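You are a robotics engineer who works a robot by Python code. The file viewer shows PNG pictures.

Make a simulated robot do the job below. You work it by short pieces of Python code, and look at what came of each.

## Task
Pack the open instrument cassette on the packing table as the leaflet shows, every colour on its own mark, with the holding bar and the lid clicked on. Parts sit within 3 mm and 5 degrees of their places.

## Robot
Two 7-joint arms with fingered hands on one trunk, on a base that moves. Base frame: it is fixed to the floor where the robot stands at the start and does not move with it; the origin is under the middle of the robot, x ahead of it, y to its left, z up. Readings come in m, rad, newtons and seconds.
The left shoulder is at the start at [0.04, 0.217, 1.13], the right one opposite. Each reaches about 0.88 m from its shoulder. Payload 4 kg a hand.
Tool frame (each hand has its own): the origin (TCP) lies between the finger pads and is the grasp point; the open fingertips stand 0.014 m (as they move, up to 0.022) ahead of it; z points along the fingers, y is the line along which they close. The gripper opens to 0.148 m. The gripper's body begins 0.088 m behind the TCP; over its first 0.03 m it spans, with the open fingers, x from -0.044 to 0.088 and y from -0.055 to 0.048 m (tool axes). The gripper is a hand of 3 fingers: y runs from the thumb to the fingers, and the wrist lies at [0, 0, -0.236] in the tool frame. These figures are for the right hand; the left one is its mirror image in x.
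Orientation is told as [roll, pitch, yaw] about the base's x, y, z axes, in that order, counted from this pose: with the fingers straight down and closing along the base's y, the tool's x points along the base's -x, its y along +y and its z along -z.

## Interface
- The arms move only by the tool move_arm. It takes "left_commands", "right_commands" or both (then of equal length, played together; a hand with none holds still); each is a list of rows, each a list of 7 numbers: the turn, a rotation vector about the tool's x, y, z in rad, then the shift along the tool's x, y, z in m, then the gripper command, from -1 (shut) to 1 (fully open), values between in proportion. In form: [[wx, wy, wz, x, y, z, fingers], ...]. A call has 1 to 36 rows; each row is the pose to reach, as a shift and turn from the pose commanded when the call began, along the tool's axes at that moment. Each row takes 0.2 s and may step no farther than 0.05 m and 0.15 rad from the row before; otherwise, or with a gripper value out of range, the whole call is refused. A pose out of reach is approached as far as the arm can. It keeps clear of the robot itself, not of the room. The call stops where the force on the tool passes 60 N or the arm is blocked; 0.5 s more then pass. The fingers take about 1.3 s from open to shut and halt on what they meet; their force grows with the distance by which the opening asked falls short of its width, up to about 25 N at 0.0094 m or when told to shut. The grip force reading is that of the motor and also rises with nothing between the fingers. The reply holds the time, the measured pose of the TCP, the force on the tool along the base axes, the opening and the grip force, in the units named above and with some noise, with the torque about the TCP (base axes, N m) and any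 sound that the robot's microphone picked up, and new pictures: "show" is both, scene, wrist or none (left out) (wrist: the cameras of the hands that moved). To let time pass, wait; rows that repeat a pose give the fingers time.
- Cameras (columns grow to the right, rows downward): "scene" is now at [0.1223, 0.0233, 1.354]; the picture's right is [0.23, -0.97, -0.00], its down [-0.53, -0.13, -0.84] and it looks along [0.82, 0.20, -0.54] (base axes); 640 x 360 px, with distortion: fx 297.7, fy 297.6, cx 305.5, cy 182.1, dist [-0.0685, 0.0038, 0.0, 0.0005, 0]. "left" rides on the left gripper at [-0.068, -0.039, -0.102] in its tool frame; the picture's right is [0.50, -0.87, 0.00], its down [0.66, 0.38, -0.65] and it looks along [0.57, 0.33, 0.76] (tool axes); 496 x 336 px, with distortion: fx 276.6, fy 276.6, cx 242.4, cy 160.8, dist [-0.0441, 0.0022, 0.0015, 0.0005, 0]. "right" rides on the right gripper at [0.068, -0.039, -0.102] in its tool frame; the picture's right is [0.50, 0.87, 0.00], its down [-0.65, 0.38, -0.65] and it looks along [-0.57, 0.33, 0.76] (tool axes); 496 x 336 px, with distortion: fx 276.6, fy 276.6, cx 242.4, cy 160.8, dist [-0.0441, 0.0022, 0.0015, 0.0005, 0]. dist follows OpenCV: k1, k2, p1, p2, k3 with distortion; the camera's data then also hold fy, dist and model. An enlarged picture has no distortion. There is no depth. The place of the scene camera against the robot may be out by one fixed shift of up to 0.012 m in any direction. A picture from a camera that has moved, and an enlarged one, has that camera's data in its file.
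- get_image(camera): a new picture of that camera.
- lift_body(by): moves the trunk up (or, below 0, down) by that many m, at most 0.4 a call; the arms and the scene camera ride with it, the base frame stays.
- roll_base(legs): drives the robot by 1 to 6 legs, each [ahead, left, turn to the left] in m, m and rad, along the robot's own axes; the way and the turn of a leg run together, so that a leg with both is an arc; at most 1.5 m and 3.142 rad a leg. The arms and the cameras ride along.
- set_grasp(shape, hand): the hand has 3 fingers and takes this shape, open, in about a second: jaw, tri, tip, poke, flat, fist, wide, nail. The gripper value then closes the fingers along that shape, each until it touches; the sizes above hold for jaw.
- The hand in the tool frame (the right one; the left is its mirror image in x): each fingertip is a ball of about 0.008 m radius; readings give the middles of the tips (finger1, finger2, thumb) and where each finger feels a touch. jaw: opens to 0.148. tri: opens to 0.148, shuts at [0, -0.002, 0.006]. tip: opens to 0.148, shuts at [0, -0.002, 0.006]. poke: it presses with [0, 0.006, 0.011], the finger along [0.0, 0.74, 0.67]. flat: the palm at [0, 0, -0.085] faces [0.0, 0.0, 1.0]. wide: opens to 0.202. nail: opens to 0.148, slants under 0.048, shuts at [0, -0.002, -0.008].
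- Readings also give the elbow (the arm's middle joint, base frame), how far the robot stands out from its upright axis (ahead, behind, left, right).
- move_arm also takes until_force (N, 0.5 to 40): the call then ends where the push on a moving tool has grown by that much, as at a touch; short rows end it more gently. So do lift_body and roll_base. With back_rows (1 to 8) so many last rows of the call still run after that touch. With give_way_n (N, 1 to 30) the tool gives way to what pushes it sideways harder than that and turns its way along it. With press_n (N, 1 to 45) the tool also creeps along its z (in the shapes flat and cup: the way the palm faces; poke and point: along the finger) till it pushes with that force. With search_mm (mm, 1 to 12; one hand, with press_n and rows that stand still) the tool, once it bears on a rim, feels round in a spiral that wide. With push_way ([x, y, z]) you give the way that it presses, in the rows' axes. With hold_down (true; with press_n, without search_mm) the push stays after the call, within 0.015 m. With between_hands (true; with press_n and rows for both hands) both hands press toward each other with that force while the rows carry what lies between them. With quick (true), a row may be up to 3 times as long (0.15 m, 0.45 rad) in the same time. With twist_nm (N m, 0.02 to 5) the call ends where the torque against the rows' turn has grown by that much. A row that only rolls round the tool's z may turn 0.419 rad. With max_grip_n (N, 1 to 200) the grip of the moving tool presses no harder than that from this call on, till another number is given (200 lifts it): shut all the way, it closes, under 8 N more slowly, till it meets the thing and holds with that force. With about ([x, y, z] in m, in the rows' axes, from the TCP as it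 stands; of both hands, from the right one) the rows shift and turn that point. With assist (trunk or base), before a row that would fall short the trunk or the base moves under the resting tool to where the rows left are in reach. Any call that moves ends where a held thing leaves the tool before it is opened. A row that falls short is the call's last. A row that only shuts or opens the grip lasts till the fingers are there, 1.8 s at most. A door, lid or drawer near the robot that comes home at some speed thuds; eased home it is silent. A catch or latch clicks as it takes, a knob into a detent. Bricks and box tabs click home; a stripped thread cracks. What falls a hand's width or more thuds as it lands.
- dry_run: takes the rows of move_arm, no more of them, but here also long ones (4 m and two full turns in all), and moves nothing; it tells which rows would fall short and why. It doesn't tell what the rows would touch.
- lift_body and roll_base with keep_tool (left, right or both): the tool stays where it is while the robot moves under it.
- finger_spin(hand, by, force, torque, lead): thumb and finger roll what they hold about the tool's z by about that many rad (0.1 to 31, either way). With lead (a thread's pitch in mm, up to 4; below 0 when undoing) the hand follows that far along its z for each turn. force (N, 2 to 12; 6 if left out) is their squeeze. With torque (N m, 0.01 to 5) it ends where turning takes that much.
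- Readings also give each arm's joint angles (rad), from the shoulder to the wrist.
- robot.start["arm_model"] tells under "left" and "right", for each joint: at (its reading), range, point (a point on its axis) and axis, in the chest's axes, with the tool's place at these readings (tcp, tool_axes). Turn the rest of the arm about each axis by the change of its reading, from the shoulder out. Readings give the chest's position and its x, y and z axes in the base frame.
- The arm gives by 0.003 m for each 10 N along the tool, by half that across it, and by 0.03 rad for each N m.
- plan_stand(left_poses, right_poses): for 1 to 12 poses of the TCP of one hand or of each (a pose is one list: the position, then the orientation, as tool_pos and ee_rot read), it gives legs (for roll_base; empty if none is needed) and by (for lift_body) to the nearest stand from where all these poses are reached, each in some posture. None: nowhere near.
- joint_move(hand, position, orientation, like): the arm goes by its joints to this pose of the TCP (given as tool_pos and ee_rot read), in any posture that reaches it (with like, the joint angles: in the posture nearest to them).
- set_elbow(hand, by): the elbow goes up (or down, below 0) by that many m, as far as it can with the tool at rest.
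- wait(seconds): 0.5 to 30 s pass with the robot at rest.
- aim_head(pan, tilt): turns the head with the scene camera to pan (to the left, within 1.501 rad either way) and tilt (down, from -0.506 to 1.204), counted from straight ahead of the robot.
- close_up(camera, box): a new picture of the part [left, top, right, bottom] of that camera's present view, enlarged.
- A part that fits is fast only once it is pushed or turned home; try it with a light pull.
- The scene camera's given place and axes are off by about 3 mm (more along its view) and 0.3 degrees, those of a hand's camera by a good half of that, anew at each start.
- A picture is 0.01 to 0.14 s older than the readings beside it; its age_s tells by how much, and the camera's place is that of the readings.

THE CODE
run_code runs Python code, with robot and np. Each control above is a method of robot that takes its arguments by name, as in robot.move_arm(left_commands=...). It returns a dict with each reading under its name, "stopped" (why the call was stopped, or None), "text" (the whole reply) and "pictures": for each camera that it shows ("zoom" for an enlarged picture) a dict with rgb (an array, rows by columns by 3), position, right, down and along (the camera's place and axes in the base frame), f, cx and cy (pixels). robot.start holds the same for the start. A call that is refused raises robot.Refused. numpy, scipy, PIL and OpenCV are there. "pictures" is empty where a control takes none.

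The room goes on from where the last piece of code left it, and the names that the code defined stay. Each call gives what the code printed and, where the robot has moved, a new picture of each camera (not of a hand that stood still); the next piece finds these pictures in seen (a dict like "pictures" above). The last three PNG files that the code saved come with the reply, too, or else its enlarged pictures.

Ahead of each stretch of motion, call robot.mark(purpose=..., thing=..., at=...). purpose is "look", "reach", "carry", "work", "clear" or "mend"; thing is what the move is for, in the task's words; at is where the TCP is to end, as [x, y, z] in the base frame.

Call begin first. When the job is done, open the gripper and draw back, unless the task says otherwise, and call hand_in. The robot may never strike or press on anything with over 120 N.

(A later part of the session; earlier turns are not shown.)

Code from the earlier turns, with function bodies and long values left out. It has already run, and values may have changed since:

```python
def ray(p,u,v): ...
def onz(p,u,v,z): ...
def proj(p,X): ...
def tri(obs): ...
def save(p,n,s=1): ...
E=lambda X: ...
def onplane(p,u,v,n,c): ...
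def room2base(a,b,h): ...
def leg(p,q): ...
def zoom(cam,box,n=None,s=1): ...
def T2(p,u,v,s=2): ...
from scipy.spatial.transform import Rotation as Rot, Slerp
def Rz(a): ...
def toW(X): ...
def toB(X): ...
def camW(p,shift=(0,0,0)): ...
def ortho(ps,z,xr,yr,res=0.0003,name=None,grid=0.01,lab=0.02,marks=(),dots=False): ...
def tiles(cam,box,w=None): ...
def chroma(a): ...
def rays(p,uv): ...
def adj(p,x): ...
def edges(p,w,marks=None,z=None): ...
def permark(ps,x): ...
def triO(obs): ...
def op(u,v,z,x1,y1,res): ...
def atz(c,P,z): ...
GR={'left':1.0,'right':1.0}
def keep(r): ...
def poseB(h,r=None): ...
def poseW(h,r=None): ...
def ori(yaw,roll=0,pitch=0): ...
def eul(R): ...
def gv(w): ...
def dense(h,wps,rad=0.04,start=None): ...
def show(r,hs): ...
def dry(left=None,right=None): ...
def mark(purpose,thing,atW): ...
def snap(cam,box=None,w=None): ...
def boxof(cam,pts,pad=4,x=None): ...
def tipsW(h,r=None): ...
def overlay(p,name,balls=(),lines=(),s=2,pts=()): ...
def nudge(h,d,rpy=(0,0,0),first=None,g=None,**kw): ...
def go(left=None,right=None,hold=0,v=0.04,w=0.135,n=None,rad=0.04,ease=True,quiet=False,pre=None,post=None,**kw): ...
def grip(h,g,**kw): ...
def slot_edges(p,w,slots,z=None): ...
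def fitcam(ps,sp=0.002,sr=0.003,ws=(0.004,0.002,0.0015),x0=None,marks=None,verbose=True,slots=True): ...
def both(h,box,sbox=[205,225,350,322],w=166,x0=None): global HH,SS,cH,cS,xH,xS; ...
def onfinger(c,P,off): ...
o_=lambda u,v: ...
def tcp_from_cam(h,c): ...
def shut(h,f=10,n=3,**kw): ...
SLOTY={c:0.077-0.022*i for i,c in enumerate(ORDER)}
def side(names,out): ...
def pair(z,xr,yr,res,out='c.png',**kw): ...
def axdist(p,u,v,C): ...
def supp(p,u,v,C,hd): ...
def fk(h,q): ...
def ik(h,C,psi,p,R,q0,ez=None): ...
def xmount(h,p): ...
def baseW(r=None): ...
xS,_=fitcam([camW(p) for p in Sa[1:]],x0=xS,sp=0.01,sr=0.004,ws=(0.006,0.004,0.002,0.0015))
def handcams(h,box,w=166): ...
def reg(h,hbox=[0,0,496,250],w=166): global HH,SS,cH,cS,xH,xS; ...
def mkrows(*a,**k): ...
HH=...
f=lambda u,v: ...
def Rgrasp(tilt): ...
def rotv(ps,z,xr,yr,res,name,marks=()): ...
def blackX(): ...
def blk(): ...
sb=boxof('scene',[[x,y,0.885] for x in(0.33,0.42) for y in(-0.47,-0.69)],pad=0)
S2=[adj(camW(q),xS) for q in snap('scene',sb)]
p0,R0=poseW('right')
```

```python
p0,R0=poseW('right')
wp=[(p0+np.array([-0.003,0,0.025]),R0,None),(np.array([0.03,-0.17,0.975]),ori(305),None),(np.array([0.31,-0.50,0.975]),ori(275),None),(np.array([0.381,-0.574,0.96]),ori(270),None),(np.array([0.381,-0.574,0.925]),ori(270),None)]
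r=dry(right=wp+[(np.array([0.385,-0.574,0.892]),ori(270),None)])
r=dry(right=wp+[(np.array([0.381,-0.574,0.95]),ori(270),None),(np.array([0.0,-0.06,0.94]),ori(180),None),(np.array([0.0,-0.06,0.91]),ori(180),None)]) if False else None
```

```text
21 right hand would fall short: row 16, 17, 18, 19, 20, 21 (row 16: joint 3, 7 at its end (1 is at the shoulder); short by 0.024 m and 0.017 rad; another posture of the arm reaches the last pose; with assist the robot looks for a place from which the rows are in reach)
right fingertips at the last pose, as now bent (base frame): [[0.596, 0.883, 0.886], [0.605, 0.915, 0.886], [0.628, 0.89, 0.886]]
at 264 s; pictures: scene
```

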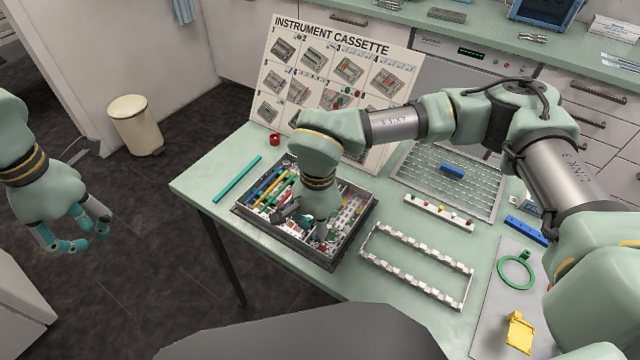

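```python
wp=[(p0+np.array([-0.003,0,0.025]),R0,None),(np.array([0.02,-0.16,0.975]),ori(280),None),(np.array([0.16,-0.33,0.98]),ori(195),None),(np.array([0.31,-0.51,0.975]),ori(112),None),(np.array([0.376,-0.576,0.955]),ori(90),None),(np.array([0.376,-0.576,0.925]),ori(90),None)]
r=dry(right=wp+[(np.array([0.379,-0.574,0.892]),ori(90),None)])
print(len(mkrows('right',wp,0.045,0.145)))
```

```text
34 every row is in reach
right fingertips at the last pose, as now bent (base frame): [[0.629, 0.907, 0.886], [0.62, 0.875, 0.886], [0.597, 0.9, 0.886]]
31
at 264 s; pictures: scene
```

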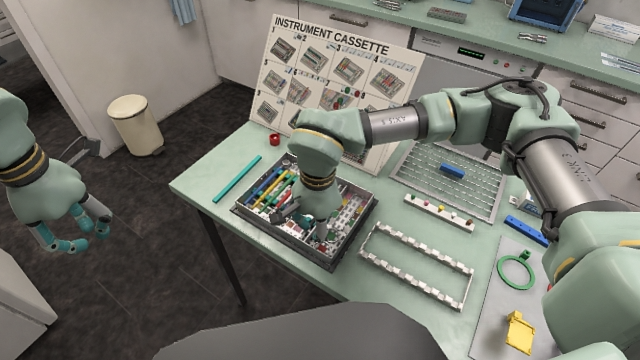

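```python
mark('reach','pink instrument',[0.376,-0.576,0.8945])
r=go(right=wp,v=0.045,w=0.135,rad=0.02)
H=handcams('right',[0,0,496,336],w=166)
pd,Rd=tcp_from_cam('right',H[0]);print(pd*1e3,eul(Rd))
ortho(H,0.8844,(0.32,0.43),(-0.69,-0.47),0.00022,'o.png',marks=[pd[:2]])
```

```text
t 272.6 stopped: None
  right W mm [ 378.5 -572.6  926.1] rpy [-0.11 -0.4  90.41] F [ 0.3 -0.1  0. ] w 0.0217 grip 0.1 q [1.201, 1.236, -1.255, 0.613, -2.138, 1.74, -0.387]
    tips [[0.0165, 0.0089, 0.0054], [-0.0167, 0.0098, 0.0064], [-0.0006, -0.0194, 0.0057]]
  | right joints allow a turn about the tool's z of: [3.491, -2.618]
[ 377.7304 -569.2082  923.673 ] [ 0.0897 -0.4953 90.3786]
at 273 s; pictures: scene, right, o.png
```

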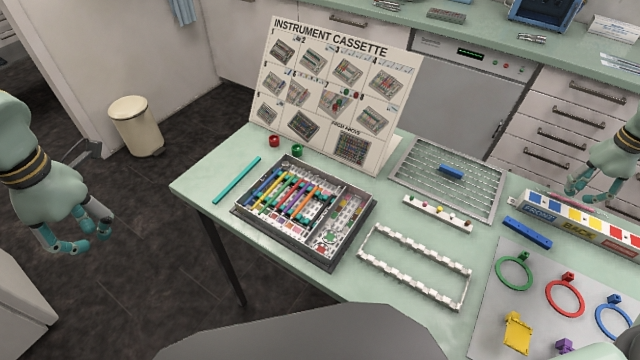

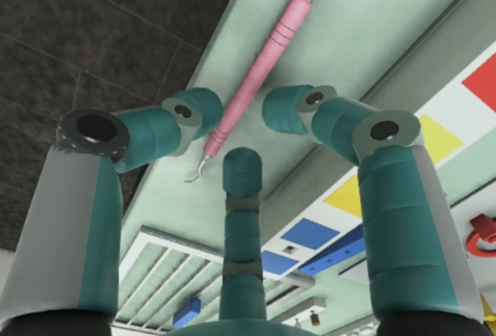

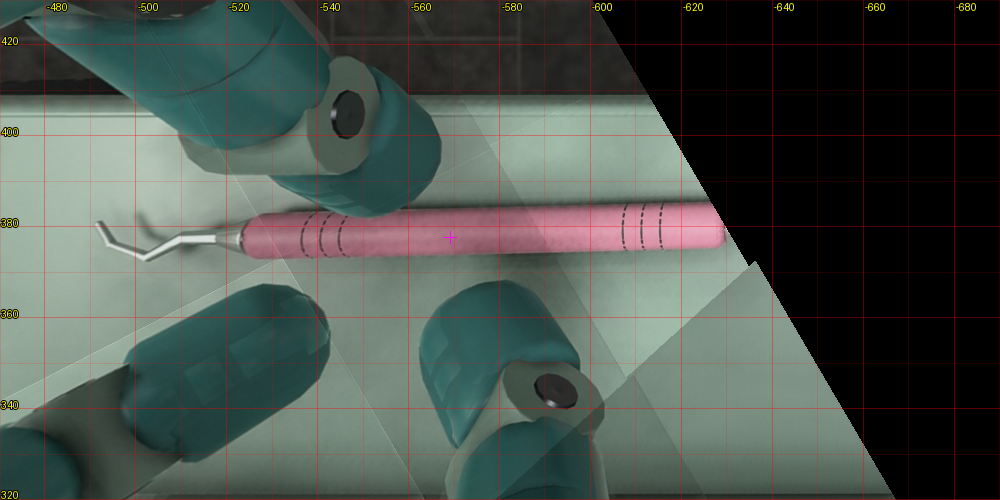

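```python
r=nudge('right',[-2.2,-8.5,-36],(0,0.3,1.2),first=-14,until_force=3,v=0.006)
H=handcams('right',[0,0,496,336],w=166)
pd,Rd=tcp_from_cam('right',H[0]);print(pd*1e3,eul(Rd))
ortho(H,0.8844,(0.34,0.42),(-0.66,-0.49),0.00018,'o.png',marks=[pd[:2]])
```

```text
t 275.0 stopped: stopped in row 9 (right hand): the force on the tool changed by as much as was asked; the commanded pose now lies on the row's line, as far along as the tool got
  right W mm [ 375.3 -583.8  895.5] rpy [ 0.23 -0.57 91.5 ] F [-0.3  1.   0.6] w 0.0214 grip 0.0 q [1.117, 1.206, -1.23, 0.532, -2.068, 1.665, -0.436]
    tips [[0.016, 0.0092, 0.0058], [-0.0156, 0.0109, 0.0062], [-0.0006, -0.0194, 0.0057]]
  | right_touch: [-, -, [0.0047, -0.0199, 0.0145]]
  | right joints allow a turn about the tool's z of: [3.491, -2.443]
  | stopped in row 9 (right hand): the force on the tool changed by as much as was asked; the commanded pose now lies on the row's line, as far along as the tool got
[ 374.9506 -580.7249  893.2805] [ 0.3716 -0.4222 91.5108]
at 275 s; pictures: scene, right, o.png
```

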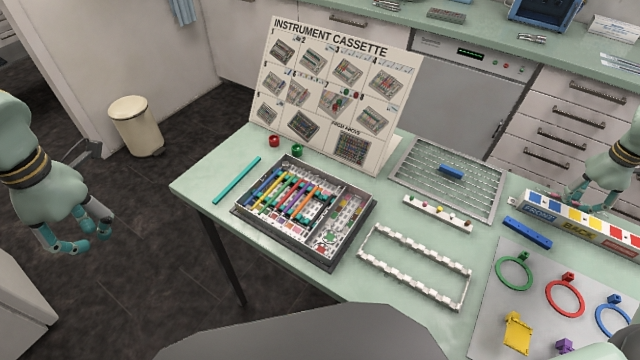

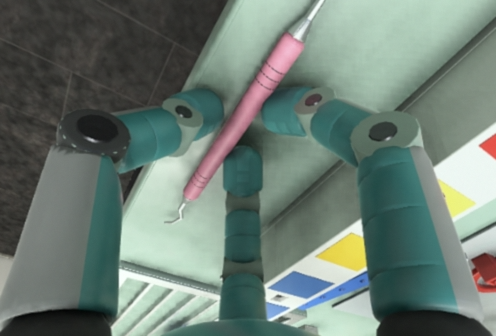

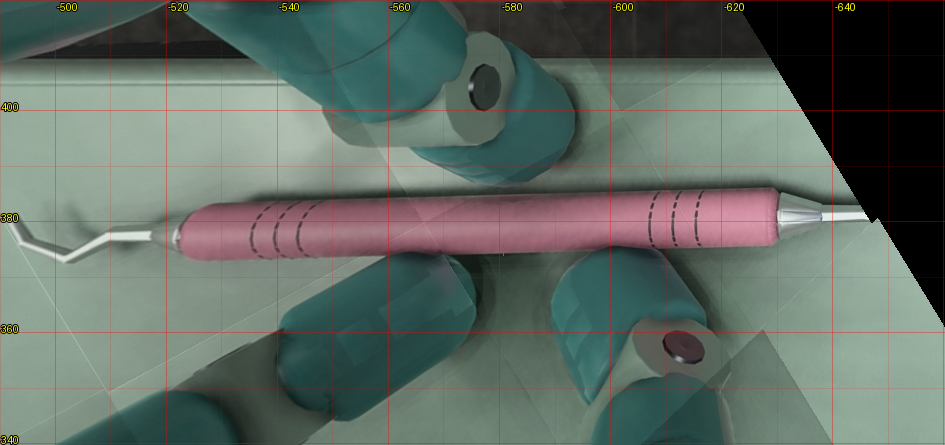

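```python
r=shut('right',3,n=4,press_n=4)
H=handcams('right',[0,0,496,336],w=166)
pd,Rd=tcp_from_cam('right',H[0]);print(pd*1e3,eul(Rd))
ortho(H,0.8844,(0.34,0.42),(-0.66,-0.49),0.00018,'o.png',marks=[pd[:2]])
Hpick=H
```

```text
t 277.1 stopped: None
  right W mm [ 374.6 -583.5  895.3] rpy [ 0.11 -0.57 91.5 ] F [ 0.5 -0.4  4.5] w 0.0074 grip 3.5 q [1.115, 1.204, -1.23, 0.531, -2.066, 1.663, -0.436]
    tips [[0.0073, 0.0038, 0.0048], [-0.0059, 0.0041, 0.0065], [0.0, -0.016, 0.0053]]
  | left_mean force: [-0.11, 0.01, 0.05]
  | right_mean force: [0.84, -0.43, 3.62]
  | right_touch: [-, [-0.0042, 0.0007, 0.0089], [0.001, -0.0118, 0.0104]]
  | right joints allow a turn about the tool's z of: [3.491, -2.443]
[ 374.7383 -580.2231  893.4857] [ 0.293  -0.4708 91.5205]
at 277 s; pictures: scene, right, o.png
```

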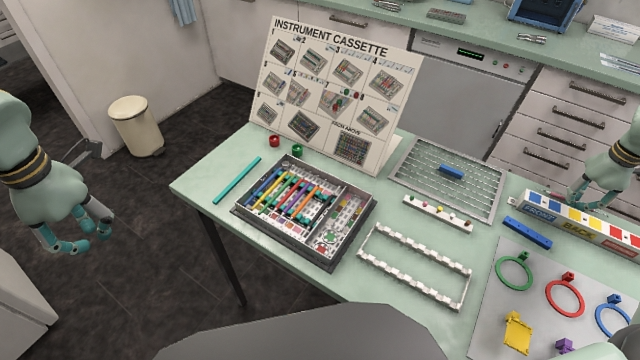

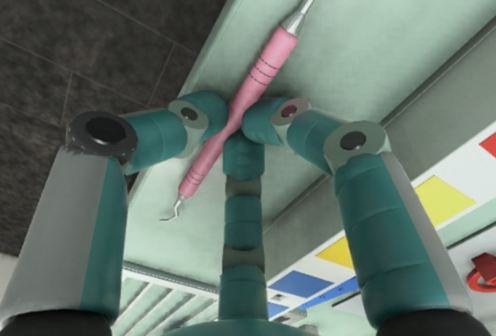

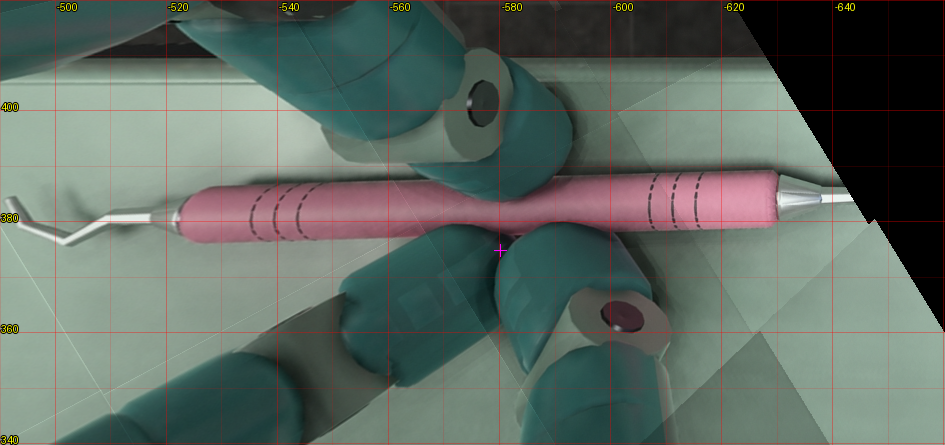

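```python
mark('carry','pink instrument',[0.005,-0.061,0.916])
p0,R0=poseW('right')
wp=[(p0+np.array([0,0,0.02]),R0,None),(p0+np.array([-0.012,0.01,0.055]),ori(94),None),(np.array([0.20,-0.33,0.952]),ori(138),None),(np.array([0.02,-0.08,0.945]),ori(178),None),(np.array([0.0053,-0.061,0.927]),ori(180),None)]
print(len(mkrows('right',wp,0.044,0.135,None,0.02)))
r=dry(right=wp)
assert 'every row' in r['text']
r=go(right=wp,v=0.044,w=0.135,rad=0.02,pre={'right':-1},max_grip_n=2)
reg('right')
p,R_=tcp_from_cam('right',HH[0])
pair(p[2]-0.0098,(-0.1,0.1),(-0.105,-0.005),0.00022,marks=[(0,SLOTY['pink']),(0.0518,SLOTY['pink']),(-0.0518,SLOTY['pink'])])
```

```text
18
19 every row is in reach
right fingertips at the last pose, as now bent (base frame): [[0.813, 0.299, 0.917], [0.825, 0.295, 0.917], [0.814, 0.278, 0.917]]
t 282.1 stopped: None
  right W mm [  7.1 -62.  924.2] rpy [  0.06   0.   179.96] F [ 0.  -0.1  0.4] w 0.0055 grip 2.5 q [1.319, 0.506, -1.459, 1.73, -2.421, 1.939, -0.195]
    tips [[0.0073, 0.0047, 0.006], [-0.0059, 0.0041, 0.0065], [0.0003, -0.0159, 0.0072]]
  | right_touch: [-, -, [-0.0001, -0.0104, 0.0088]]
  | right joints allow a turn about the tool's z of: [3.491, -2.967]
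edges 910 inl 852 rms mm 0.130 shift mm [-8.08  2.02 -1.43] rot deg [-0.039 -0.046 -0.237] bias 0.06
edges 347 inl 312 rms mm 0.091 shift mm [-4.27 -2.57 -1.94] rot deg [-0.287  0.154  0.124] bias -0.02
derived tcp [  3.1 -63.2 922.1] [  0.37  -0.11 179.96] dx [-1.2 -1.5  1. ] cS [-0.3425 -0.2623  1.4396] cH [ 0.0713 -0.0236  1.0238]
at 282 s; pictures: scene, right, c.png
```

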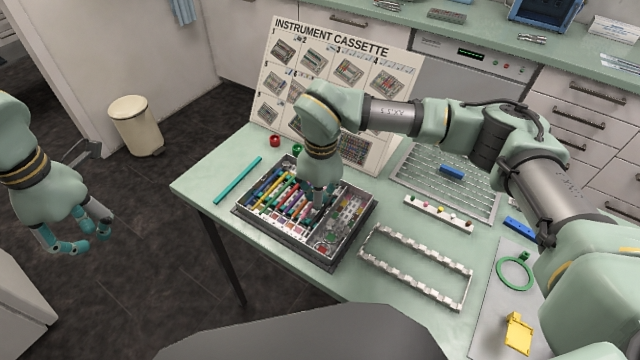

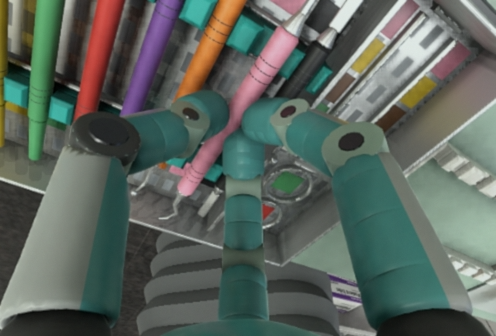

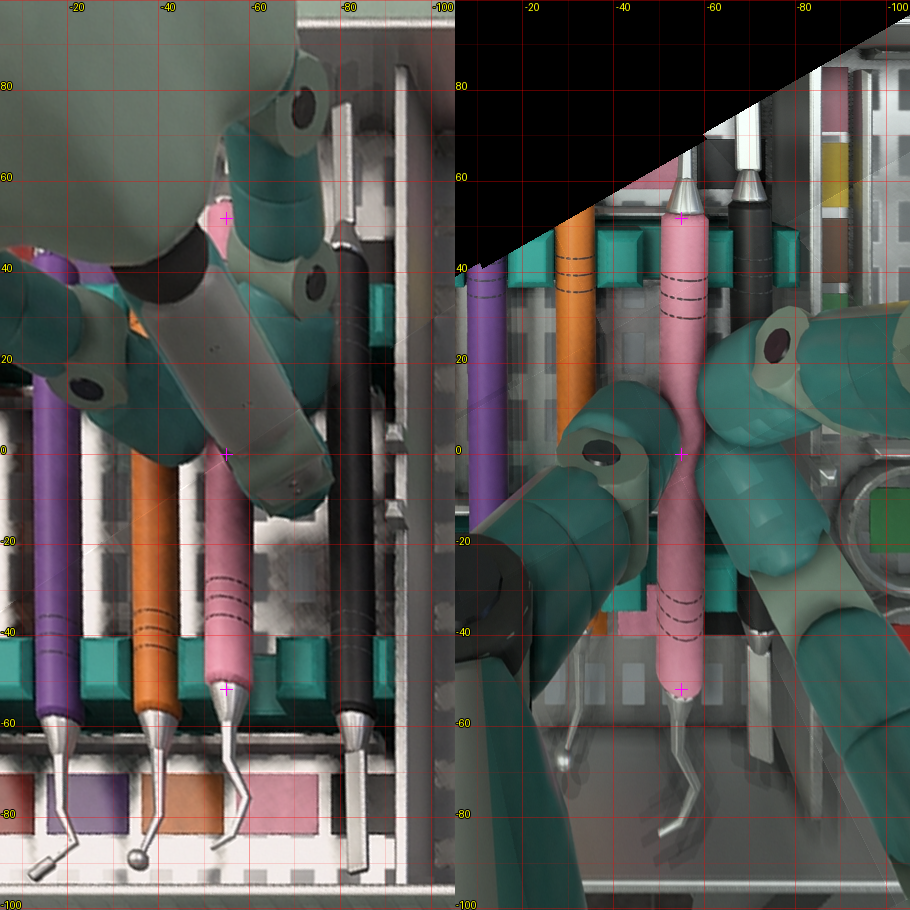

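```python
r=nudge('right',[-0.7,0.2,-8.2],(0,0,0.2),until_force=1.5,v=0.004)
reg('right')
p,R_=tcp_from_cam('right',HH[0])
pair(p[2]-0.0098,(-0.1,0.1),(-0.105,-0.005),0.00022,marks=[(0,SLOTY['pink']),(0.0342,SLOTY['pink']),(-0.0342,SLOTY['pink'])])
```

```text
t 283.2 stopped: None
  right W mm [  5.9 -61.4 915.4] rpy [  0.06   0.   179.9 ] F [-0.3  0.1  0.8] w 0.0055 grip 2.6 q [1.306, 0.503, -1.464, 1.726, -2.429, 1.927, -0.188]
    tips [[0.0073, 0.0047, 0.006], [-0.0059, 0.0041, 0.0065], [0.0003, -0.0159, 0.0072]]
  | right_touch: [-, -, [0.0004, -0.0097, 0.0092]]
  | right joints allow a turn about the tool's z of: [3.491, -3.142]
edges 905 inl 850 rms mm 0.129 shift mm [-7.99  1.76 -1.53] rot deg [-0.017 -0.044 -0.23 ] bias 0.06
edges 315 inl 278 rms mm 0.113 shift mm [-4.13 -2.25 -3.16] rot deg [-0.284  0.045 -0.004] bias -0.03
derived tcp [  1.8 -63.4 913.9] [  0.41  -0.16 179.88] dx [-1.  -1.2 -0.3] cS [-0.3424 -0.2626  1.4395] cH [ 0.0702 -0.0238  1.0154]
at 283 s; pictures: scene, right, c.png
```

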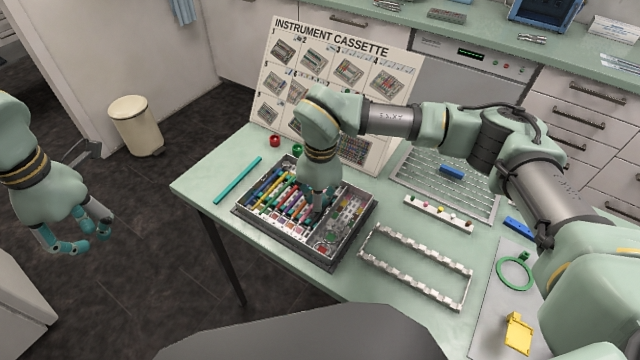

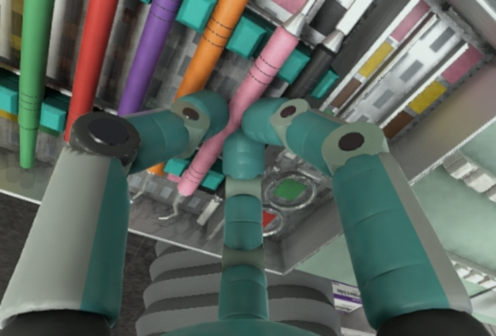

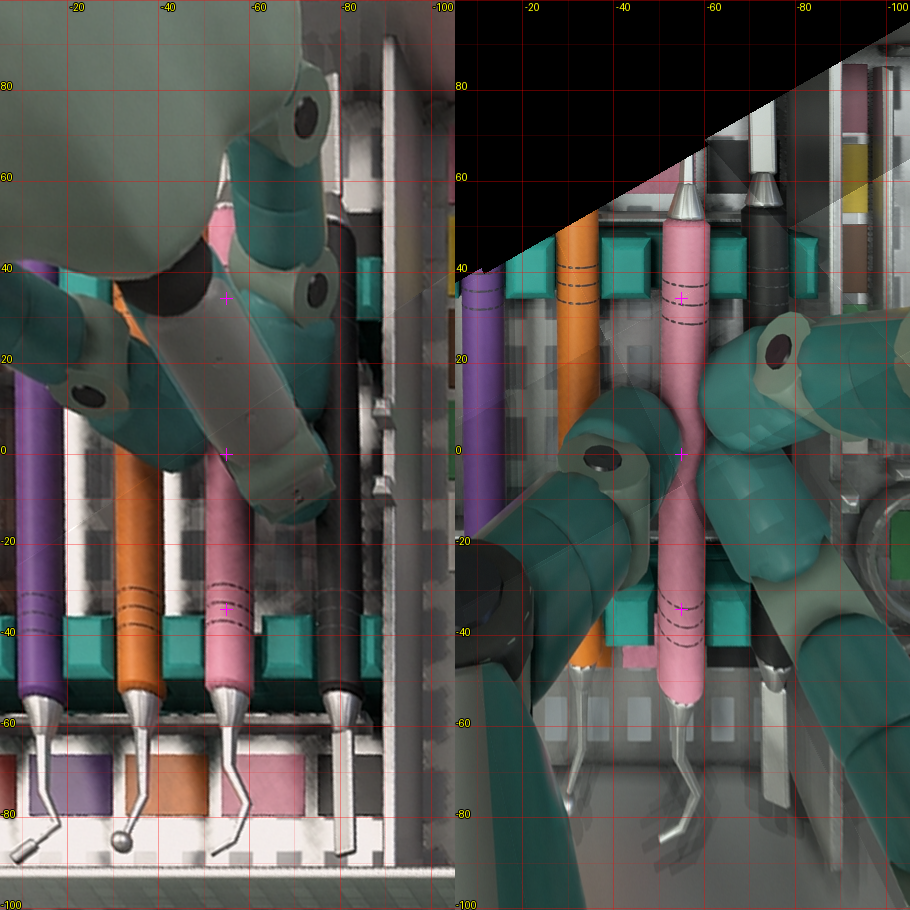

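```python
mark('clear','pink instrument',[0.005,-0.061,0.96])
r=grip('right',gv(0.0205))
reg('right')
pair(0.9028,(-0.1,0.1),(-0.105,-0.005),0.00022,marks=[(0,SLOTY['pink']),(0.0342,SLOTY['pink']),(-0.0342,SLOTY['pink'])])
```

```text
t 284.5 stopped: None
  right W mm [  5.8 -61.  915.2] rpy [  0.06   0.   179.9 ] F [0.  1.2 0.7] w 0.0202 grip 0.1 q [1.304, 0.503, -1.464, 1.726, -2.429, 1.925, -0.188]
    tips [[0.0165, 0.0089, 0.0045], [-0.0157, 0.009, 0.0058], [0.0004, -0.0171, 0.006]]
  | left_mean force: [-0.02, -0.01, 0.07]
  | right_mean force: [-0.11, -0.41, 0.52]
  | right_touch: [[0.0129, 0.0136, 0.0138], [-0.0137, 0.0138, 0.0141], -]
  | right joints allow a turn about the tool's z of: [3.491, -3.142]
edges 902 inl 845 rms mm 0.127 shift mm [-8.17  1.66 -1.55] rot deg [-0.012 -0.056 -0.231] bias 0.06
edges 279 inl 241 rms mm 0.102 shift mm [-3.99 -2.13 -3.23] rot deg [-0.266  0.039 -0.001] bias -0.02
derived tcp [  1.7 -62.9 913.8] [  0.35  -0.13 179.92] dx [-0.9 -1.  -0.3] cS [-0.3428 -0.2625  1.4394] cH [ 0.07   -0.0234  1.0154]
at 285 s; pictures: scene, right, c.png
```

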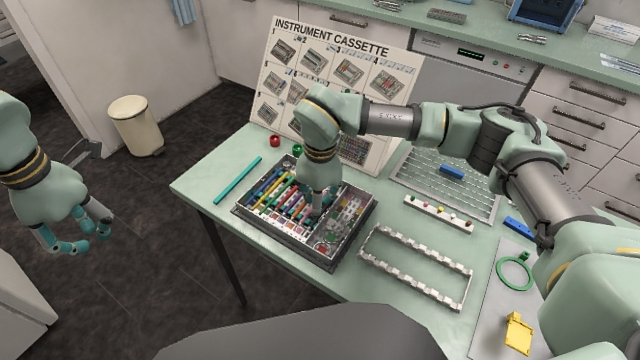

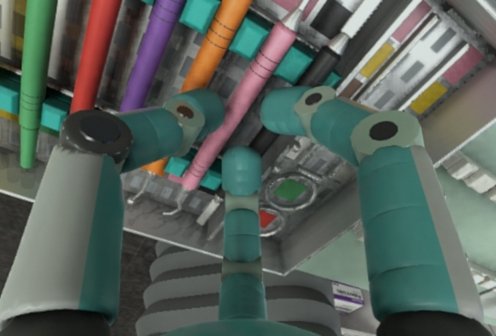

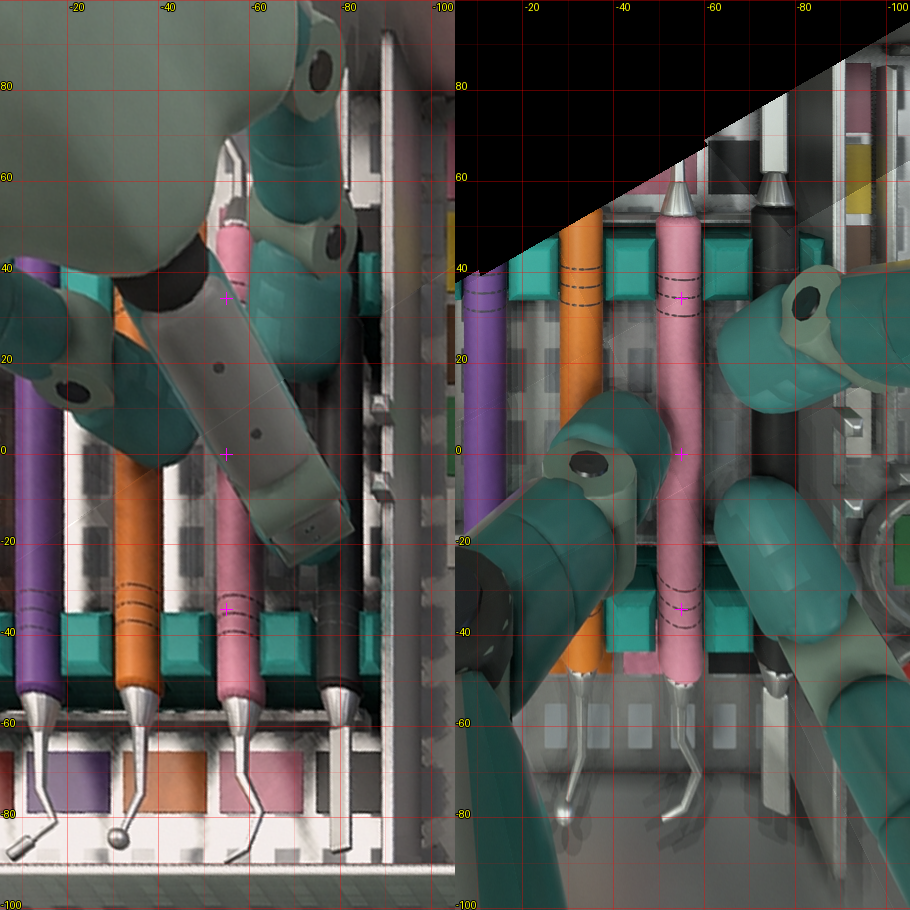

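```python
sb=boxof('scene',[[x,y,0.89] for x in(0.18,0.26) for y in(-0.42,-0.56)],pad=0)
S2=[adj(camW(q),xS) for q in snap('scene',sb)]
ortho(S2,0.8915,(0.17,0.27),(-0.57,-0.41),0.00016,'a.png')
zoom('scene',sb,'z.png',1)
sb2=boxof('scene',[[x,y,0.89] for x in(0.13,0.17) for y in(-0.21,-0.385)],pad=4)
zoom('scene',sb2,'z2.png',2)
```

```text
at 285 s; pictures: a.png, z.png, z2.png
```

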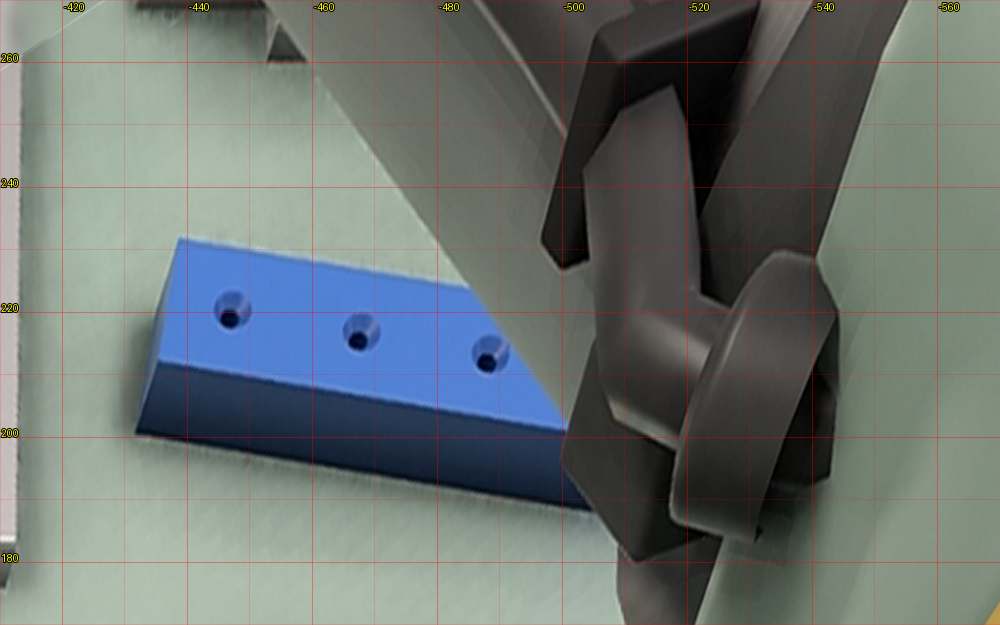

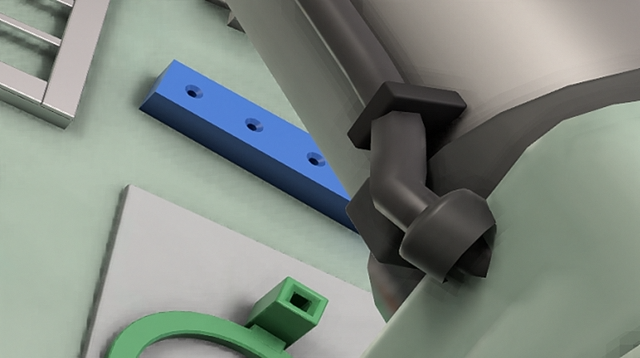

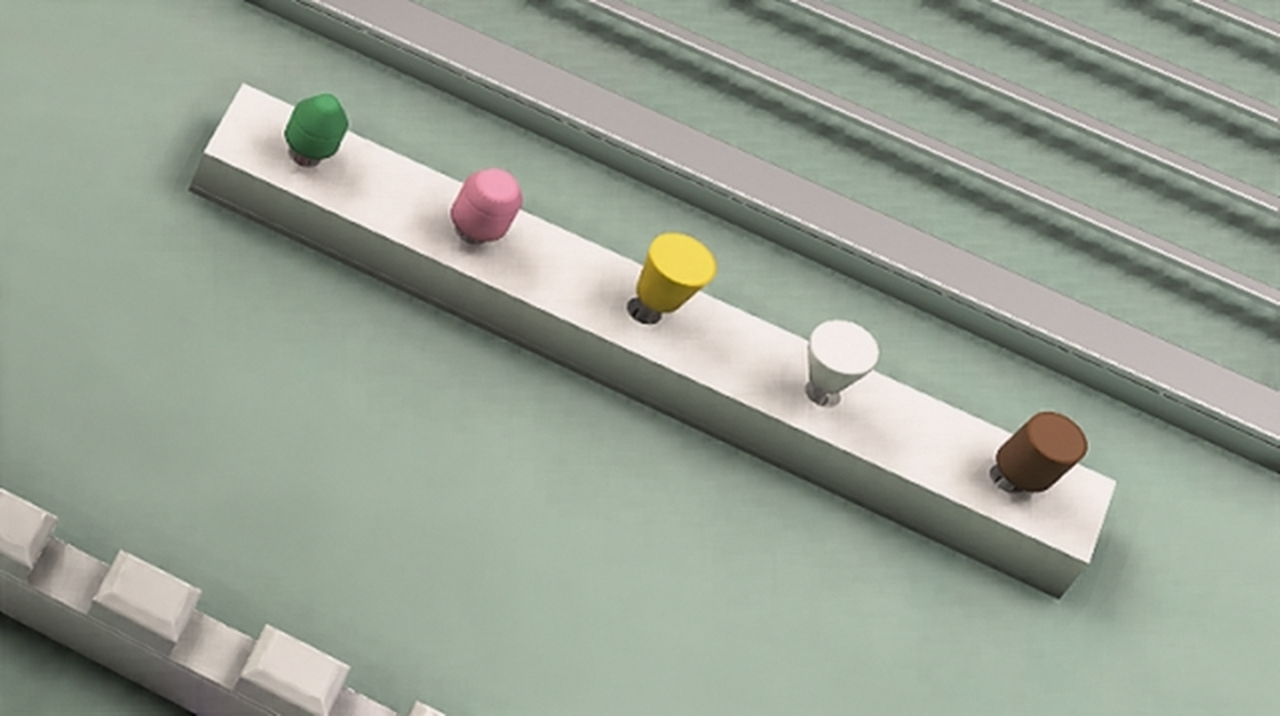

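```python
sb=boxof('scene',[[x,y,0.885] for x in(-0.03,0.1) for y in(-0.10,-0.15)],pad=2)
S2=[adj(camW(q),xS) for q in snap('scene',sb)]
ortho(S2,0.888,(-0.03,0.1),(-0.16,-0.09),0.00013,'a.png',grid=0.005,lab=0.01)
cx_=boxof('scene',[[x,y,0.885] for x in(-0.025,0.02) for y in(-0.11,-0.14)],pad=2)
zoom('scene',cx_,'z.png',2)
```

```text
at 285 s; pictures: a.png, z.png
```

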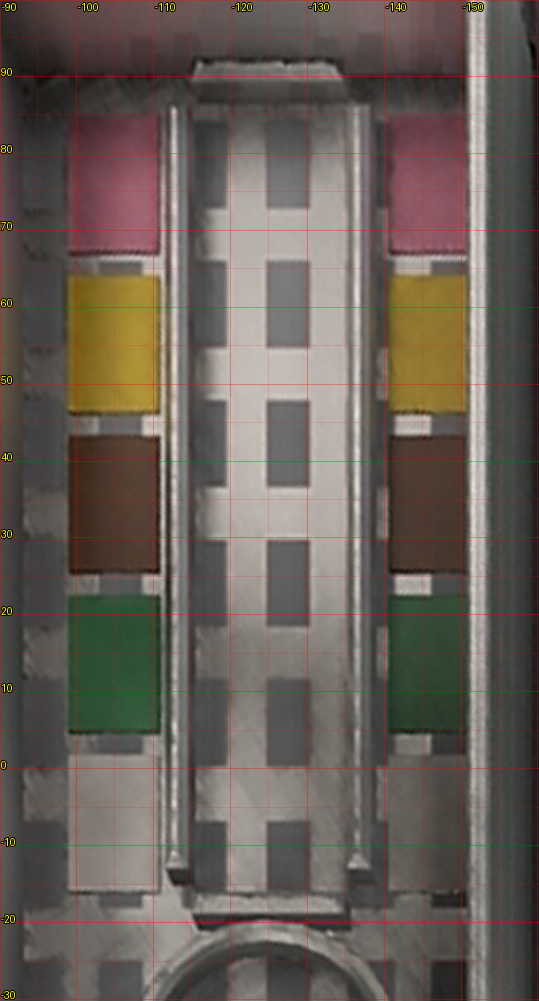

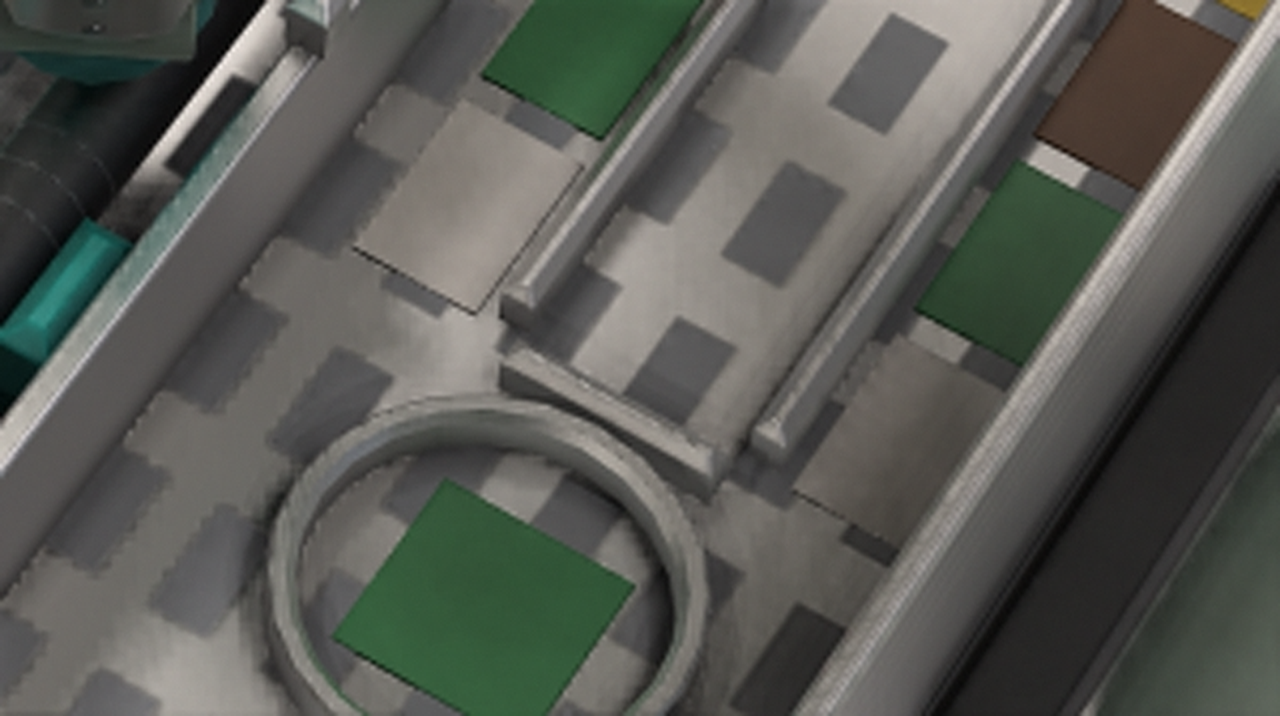

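```python
p0,R0=poseW('right')
wp=[(p0+np.array([0,0,0.03]),R0,GR['right']),(np.array([0.04,-0.13,0.965]),ori(162),gv(0.03)),(np.array([0.19,-0.45,0.96]),ori(88),gv(0.0414)),(np.array([0.209,-0.489,0.926]),ori(80.4),gv(0.0414))]
r=dry(right=wp);assert 'every row' in r['text']
mark('reach','blue bur block',[0.209,-0.489,0.896])
r=go(right=wp,rad=0.025)
H=handcams('right',[0,0,496,336],w=166)
pd,Rd=tcp_from_cam('right',H[0]);print(pd*1e3,eul(Rd))
ortho(H,0.8915,(0.15,0.29),(-0.57,-0.41),0.00018,'o.png',marks=[pd[:2]])
```

```text
16 every row is in reach
right fingertips at the last pose, as now bent (base frame): [[0.768, 0.772, 0.921], [0.753, 0.743, 0.921], [0.736, 0.77, 0.921]]
t 289.3 stopped: None
  right W mm [ 210.6 -487.6  927.7] rpy [ 0.11  0.23 80.95] F [0.6 0.5 0. ] w 0.0387 grip 0.1 q [0.939, 1.593, -1.208, 1.777, -2.072, 1.555, 0.689]
    tips [[0.0241, 0.0136, 0.0069], [-0.0255, 0.0137, 0.0061], [0.0002, -0.028, 0.0071]]
  | right joints allow a turn about the tool's z of: [2.269, -3.665]
[ 210.2605 -484.0956  925.7013] [ 0.3869  0.1319 80.9219]
at 289 s; pictures: scene, right, o.png
```

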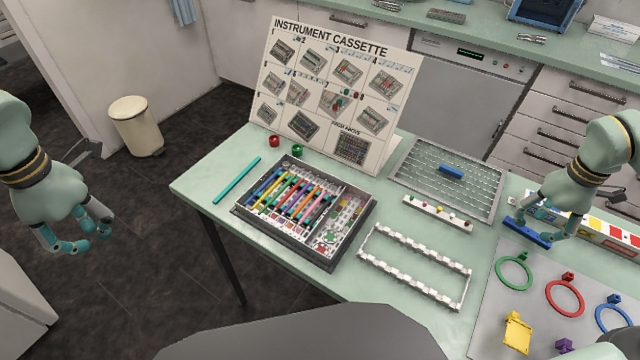

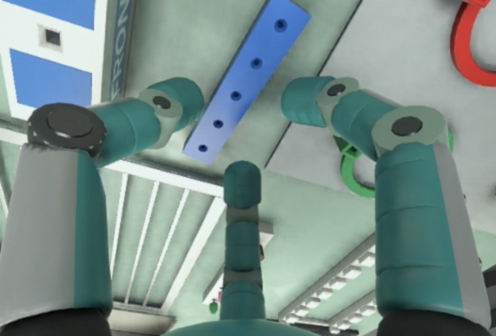

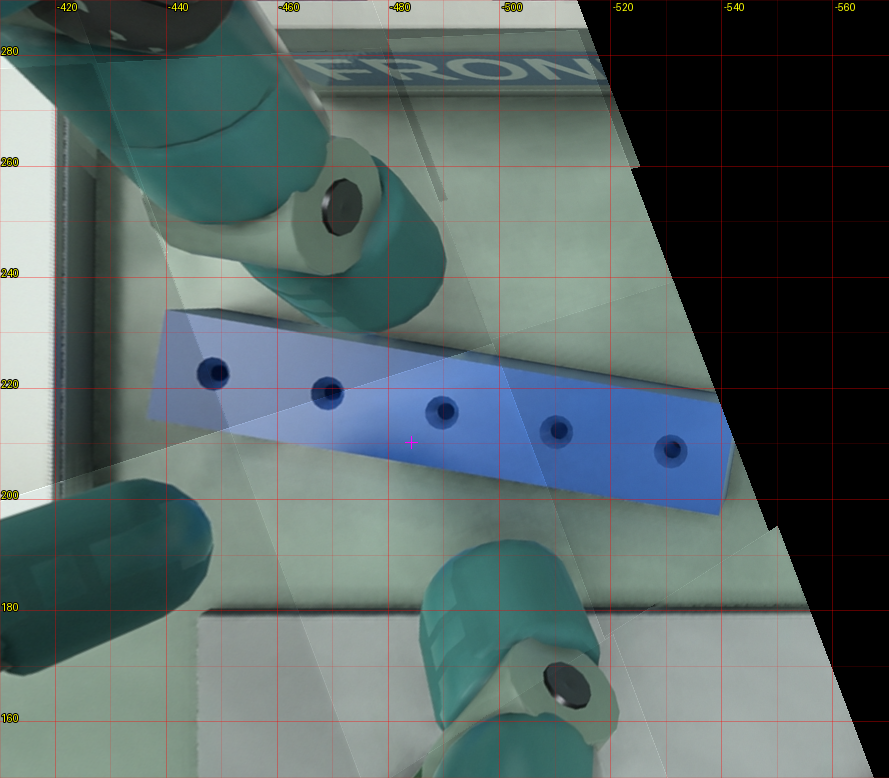

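```python
r=nudge('right',[-1.6,-3.6,-30.5],(-0.3,-0.1,-0.5),first=-12,until_force=3,v=0.006)
H=handcams('right',[0,0,496,336],w=166)
pd,Rd=tcp_from_cam('right',H[0]);print(pd*1e3,eul(Rd))
ortho(H,0.8915,(0.17,0.26),(-0.56,-0.42),0.00016,'o.png',marks=[pd[:2]])
```

```text
t 291.2 stopped: None
  right W mm [ 210.6 -490.6  896.8] rpy [-0.06  0.57 80.38] F [ 0.3  0.2 -0.3] w 0.0387 grip 0.1 q [0.888, 1.571, -1.248, 1.756, -2.063, 1.452, 0.745]
    tips [[0.0241, 0.0136, 0.0069], [-0.0255, 0.0137, 0.0061], [0.0002, -0.028, 0.0071]]
  | right joints allow a turn about the tool's z of: [2.269, -3.665]
[ 209.0066 -485.2708  894.7236] [ 0.2282  0.5916 80.3762]
at 291 s; pictures: scene, right, o.png
```

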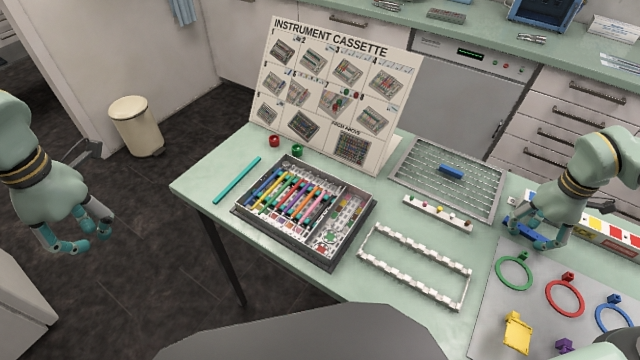

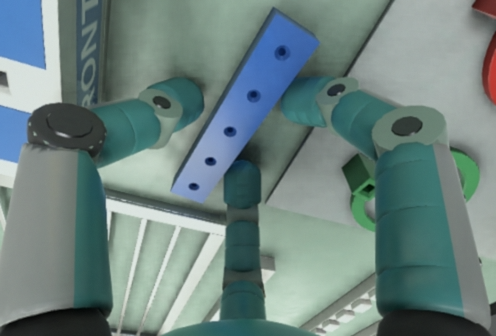

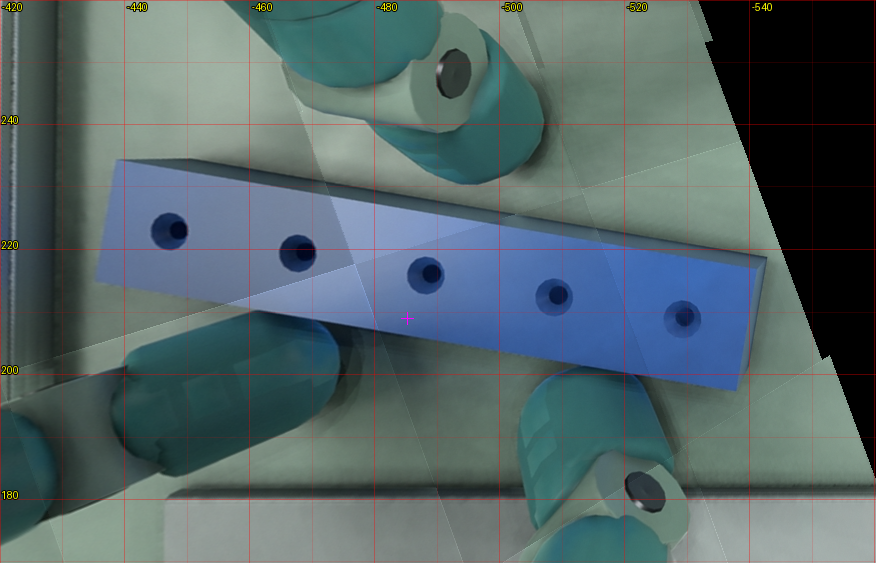

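```python
r=shut('right',5,n=4)
H=handcams('right',[0,0,496,336],w=166)
pd,Rd=tcp_from_cam('right',H[0]);print(pd*1e3,eul(Rd))
ortho(H,0.8915,(0.17,0.26),(-0.56,-0.42),0.00016,'o.png',marks=[pd[:2]])
```

```text
t 293.0 stopped: None
  right W mm [ 210.8 -490.7  896.9] rpy [-0.06  0.57 80.38] F [0.4 1.2 0.7] w 0.0203 grip 5.6 q [0.888, 1.571, -1.246, 1.756, -2.065, 1.452, 0.747]
    tips [[0.0115, 0.0096, 0.0051], [-0.011, 0.0092, 0.0045], [-0.0003, -0.0221, 0.007]]
  | left_mean force: [0.08, -0.08, 0.17]
  | right_mean force: [0.19, 0.03, 0.18]
  | right_touch: [[0.0121, 0.0029, 0.0051], [-0.0112, 0.0032, 0.0061], [-0.0002, -0.0166, 0.0064]]
  | right joints allow a turn about the tool's z of: [2.269, -3.665]
[ 209.1816 -485.2575  894.7902] [ 0.1747  0.588  80.3897]
at 293 s; pictures: scene, right, o.png
```

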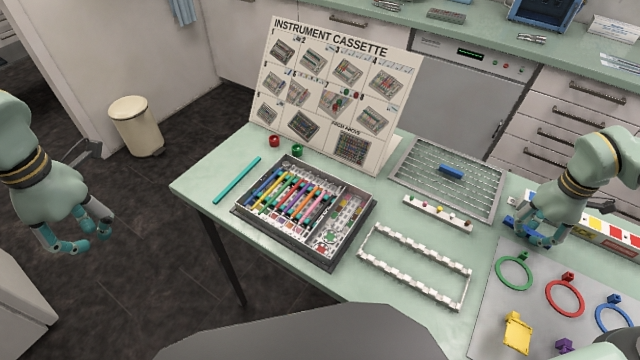

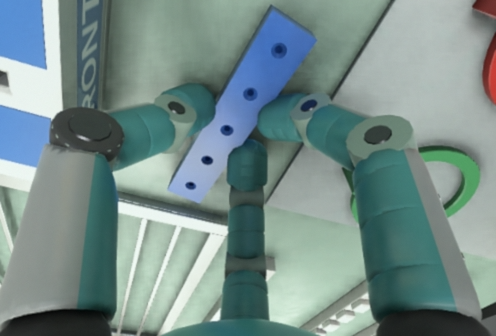

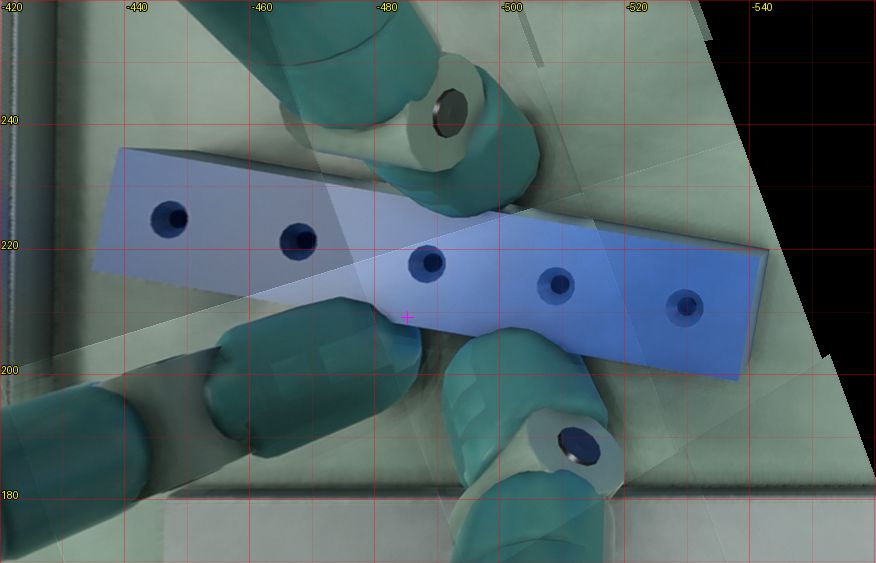

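```python
mark('carry','blue bur block',[0.04,-0.131,0.914])
p0,R0=poseW('right')
Rb=Rot.from_euler('x',-4,degrees=True).as_matrix()@ori(180)
wp=[(p0+np.array([0,0,0.025]),R0,None),(p0+np.array([-0.02,0.04,0.058]),ori(90),None),(np.array([0.05,-0.16,0.955]),Rot.from_euler('x',-3,degrees=True).as_matrix()@ori(176),None),(np.array([0.040,-0.131,0.93]),Rb,None)]
r=dry(right=wp);assert 'every row' in r['text']
r=go(right=wp,v=0.035,rad=0.02,hold=1)
reg('right')
p,R_=tcp_from_cam('right',HH[0])
zb=p[2]-0.004
HX=[0.0379+0.021*i for i in range(-2,3)]
pair(zb,(-0.03,0.105),(-0.165,-0.085),0.00016,marks=[(x,-0.1245) for x in HX])
```

```text
17 every row is in reach
right fingertips at the last pose, as now bent (base frame): [[0.799, 0.382, 0.926], [0.821, 0.375, 0.926], [0.801, 0.349, 0.922]]
t 297.8 stopped: None
  right W mm [  39.4 -128.8  929.5] rpy [  3.84   0.34 179.62] F [ 0.8 -0.2  0.1] w 0.0229 grip 5.1 q [1.309, 0.67, -1.44, 1.838, -2.438, 2.03, -0.295]
    tips [[0.012, 0.0085, 0.0039], [-0.0108, 0.009, 0.0039], [0.0005, -0.023, 0.0062]]
  | right_touch: [[0.0111, 0.0026, 0.0048], [-0.01, 0.0024, 0.0051], [-0.0003, -0.0177, 0.0061]]
  | right joints allow a turn about the tool's z of: [3.665, -2.967]
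edges 744 inl 687 rms mm 0.134 shift mm [-8.03  1.44 -1.7 ] rot deg [ 0.009 -0.056 -0.217] bias 0.08
edges 158 inl 147 rms mm 0.095 shift mm [-4.59 -2.16 -2.73] rot deg [-0.275  0.022 -0.051] bias -0.02
derived tcp [  37.2 -132.   927.9] [  4.1    0.29 179.66] dx [-1.5 -0.9  0.1] cS [-0.3422 -0.2634  1.4393] cH [ 0.105  -0.0862  1.0272]
at 298 s; pictures: scene, right, c.png
```

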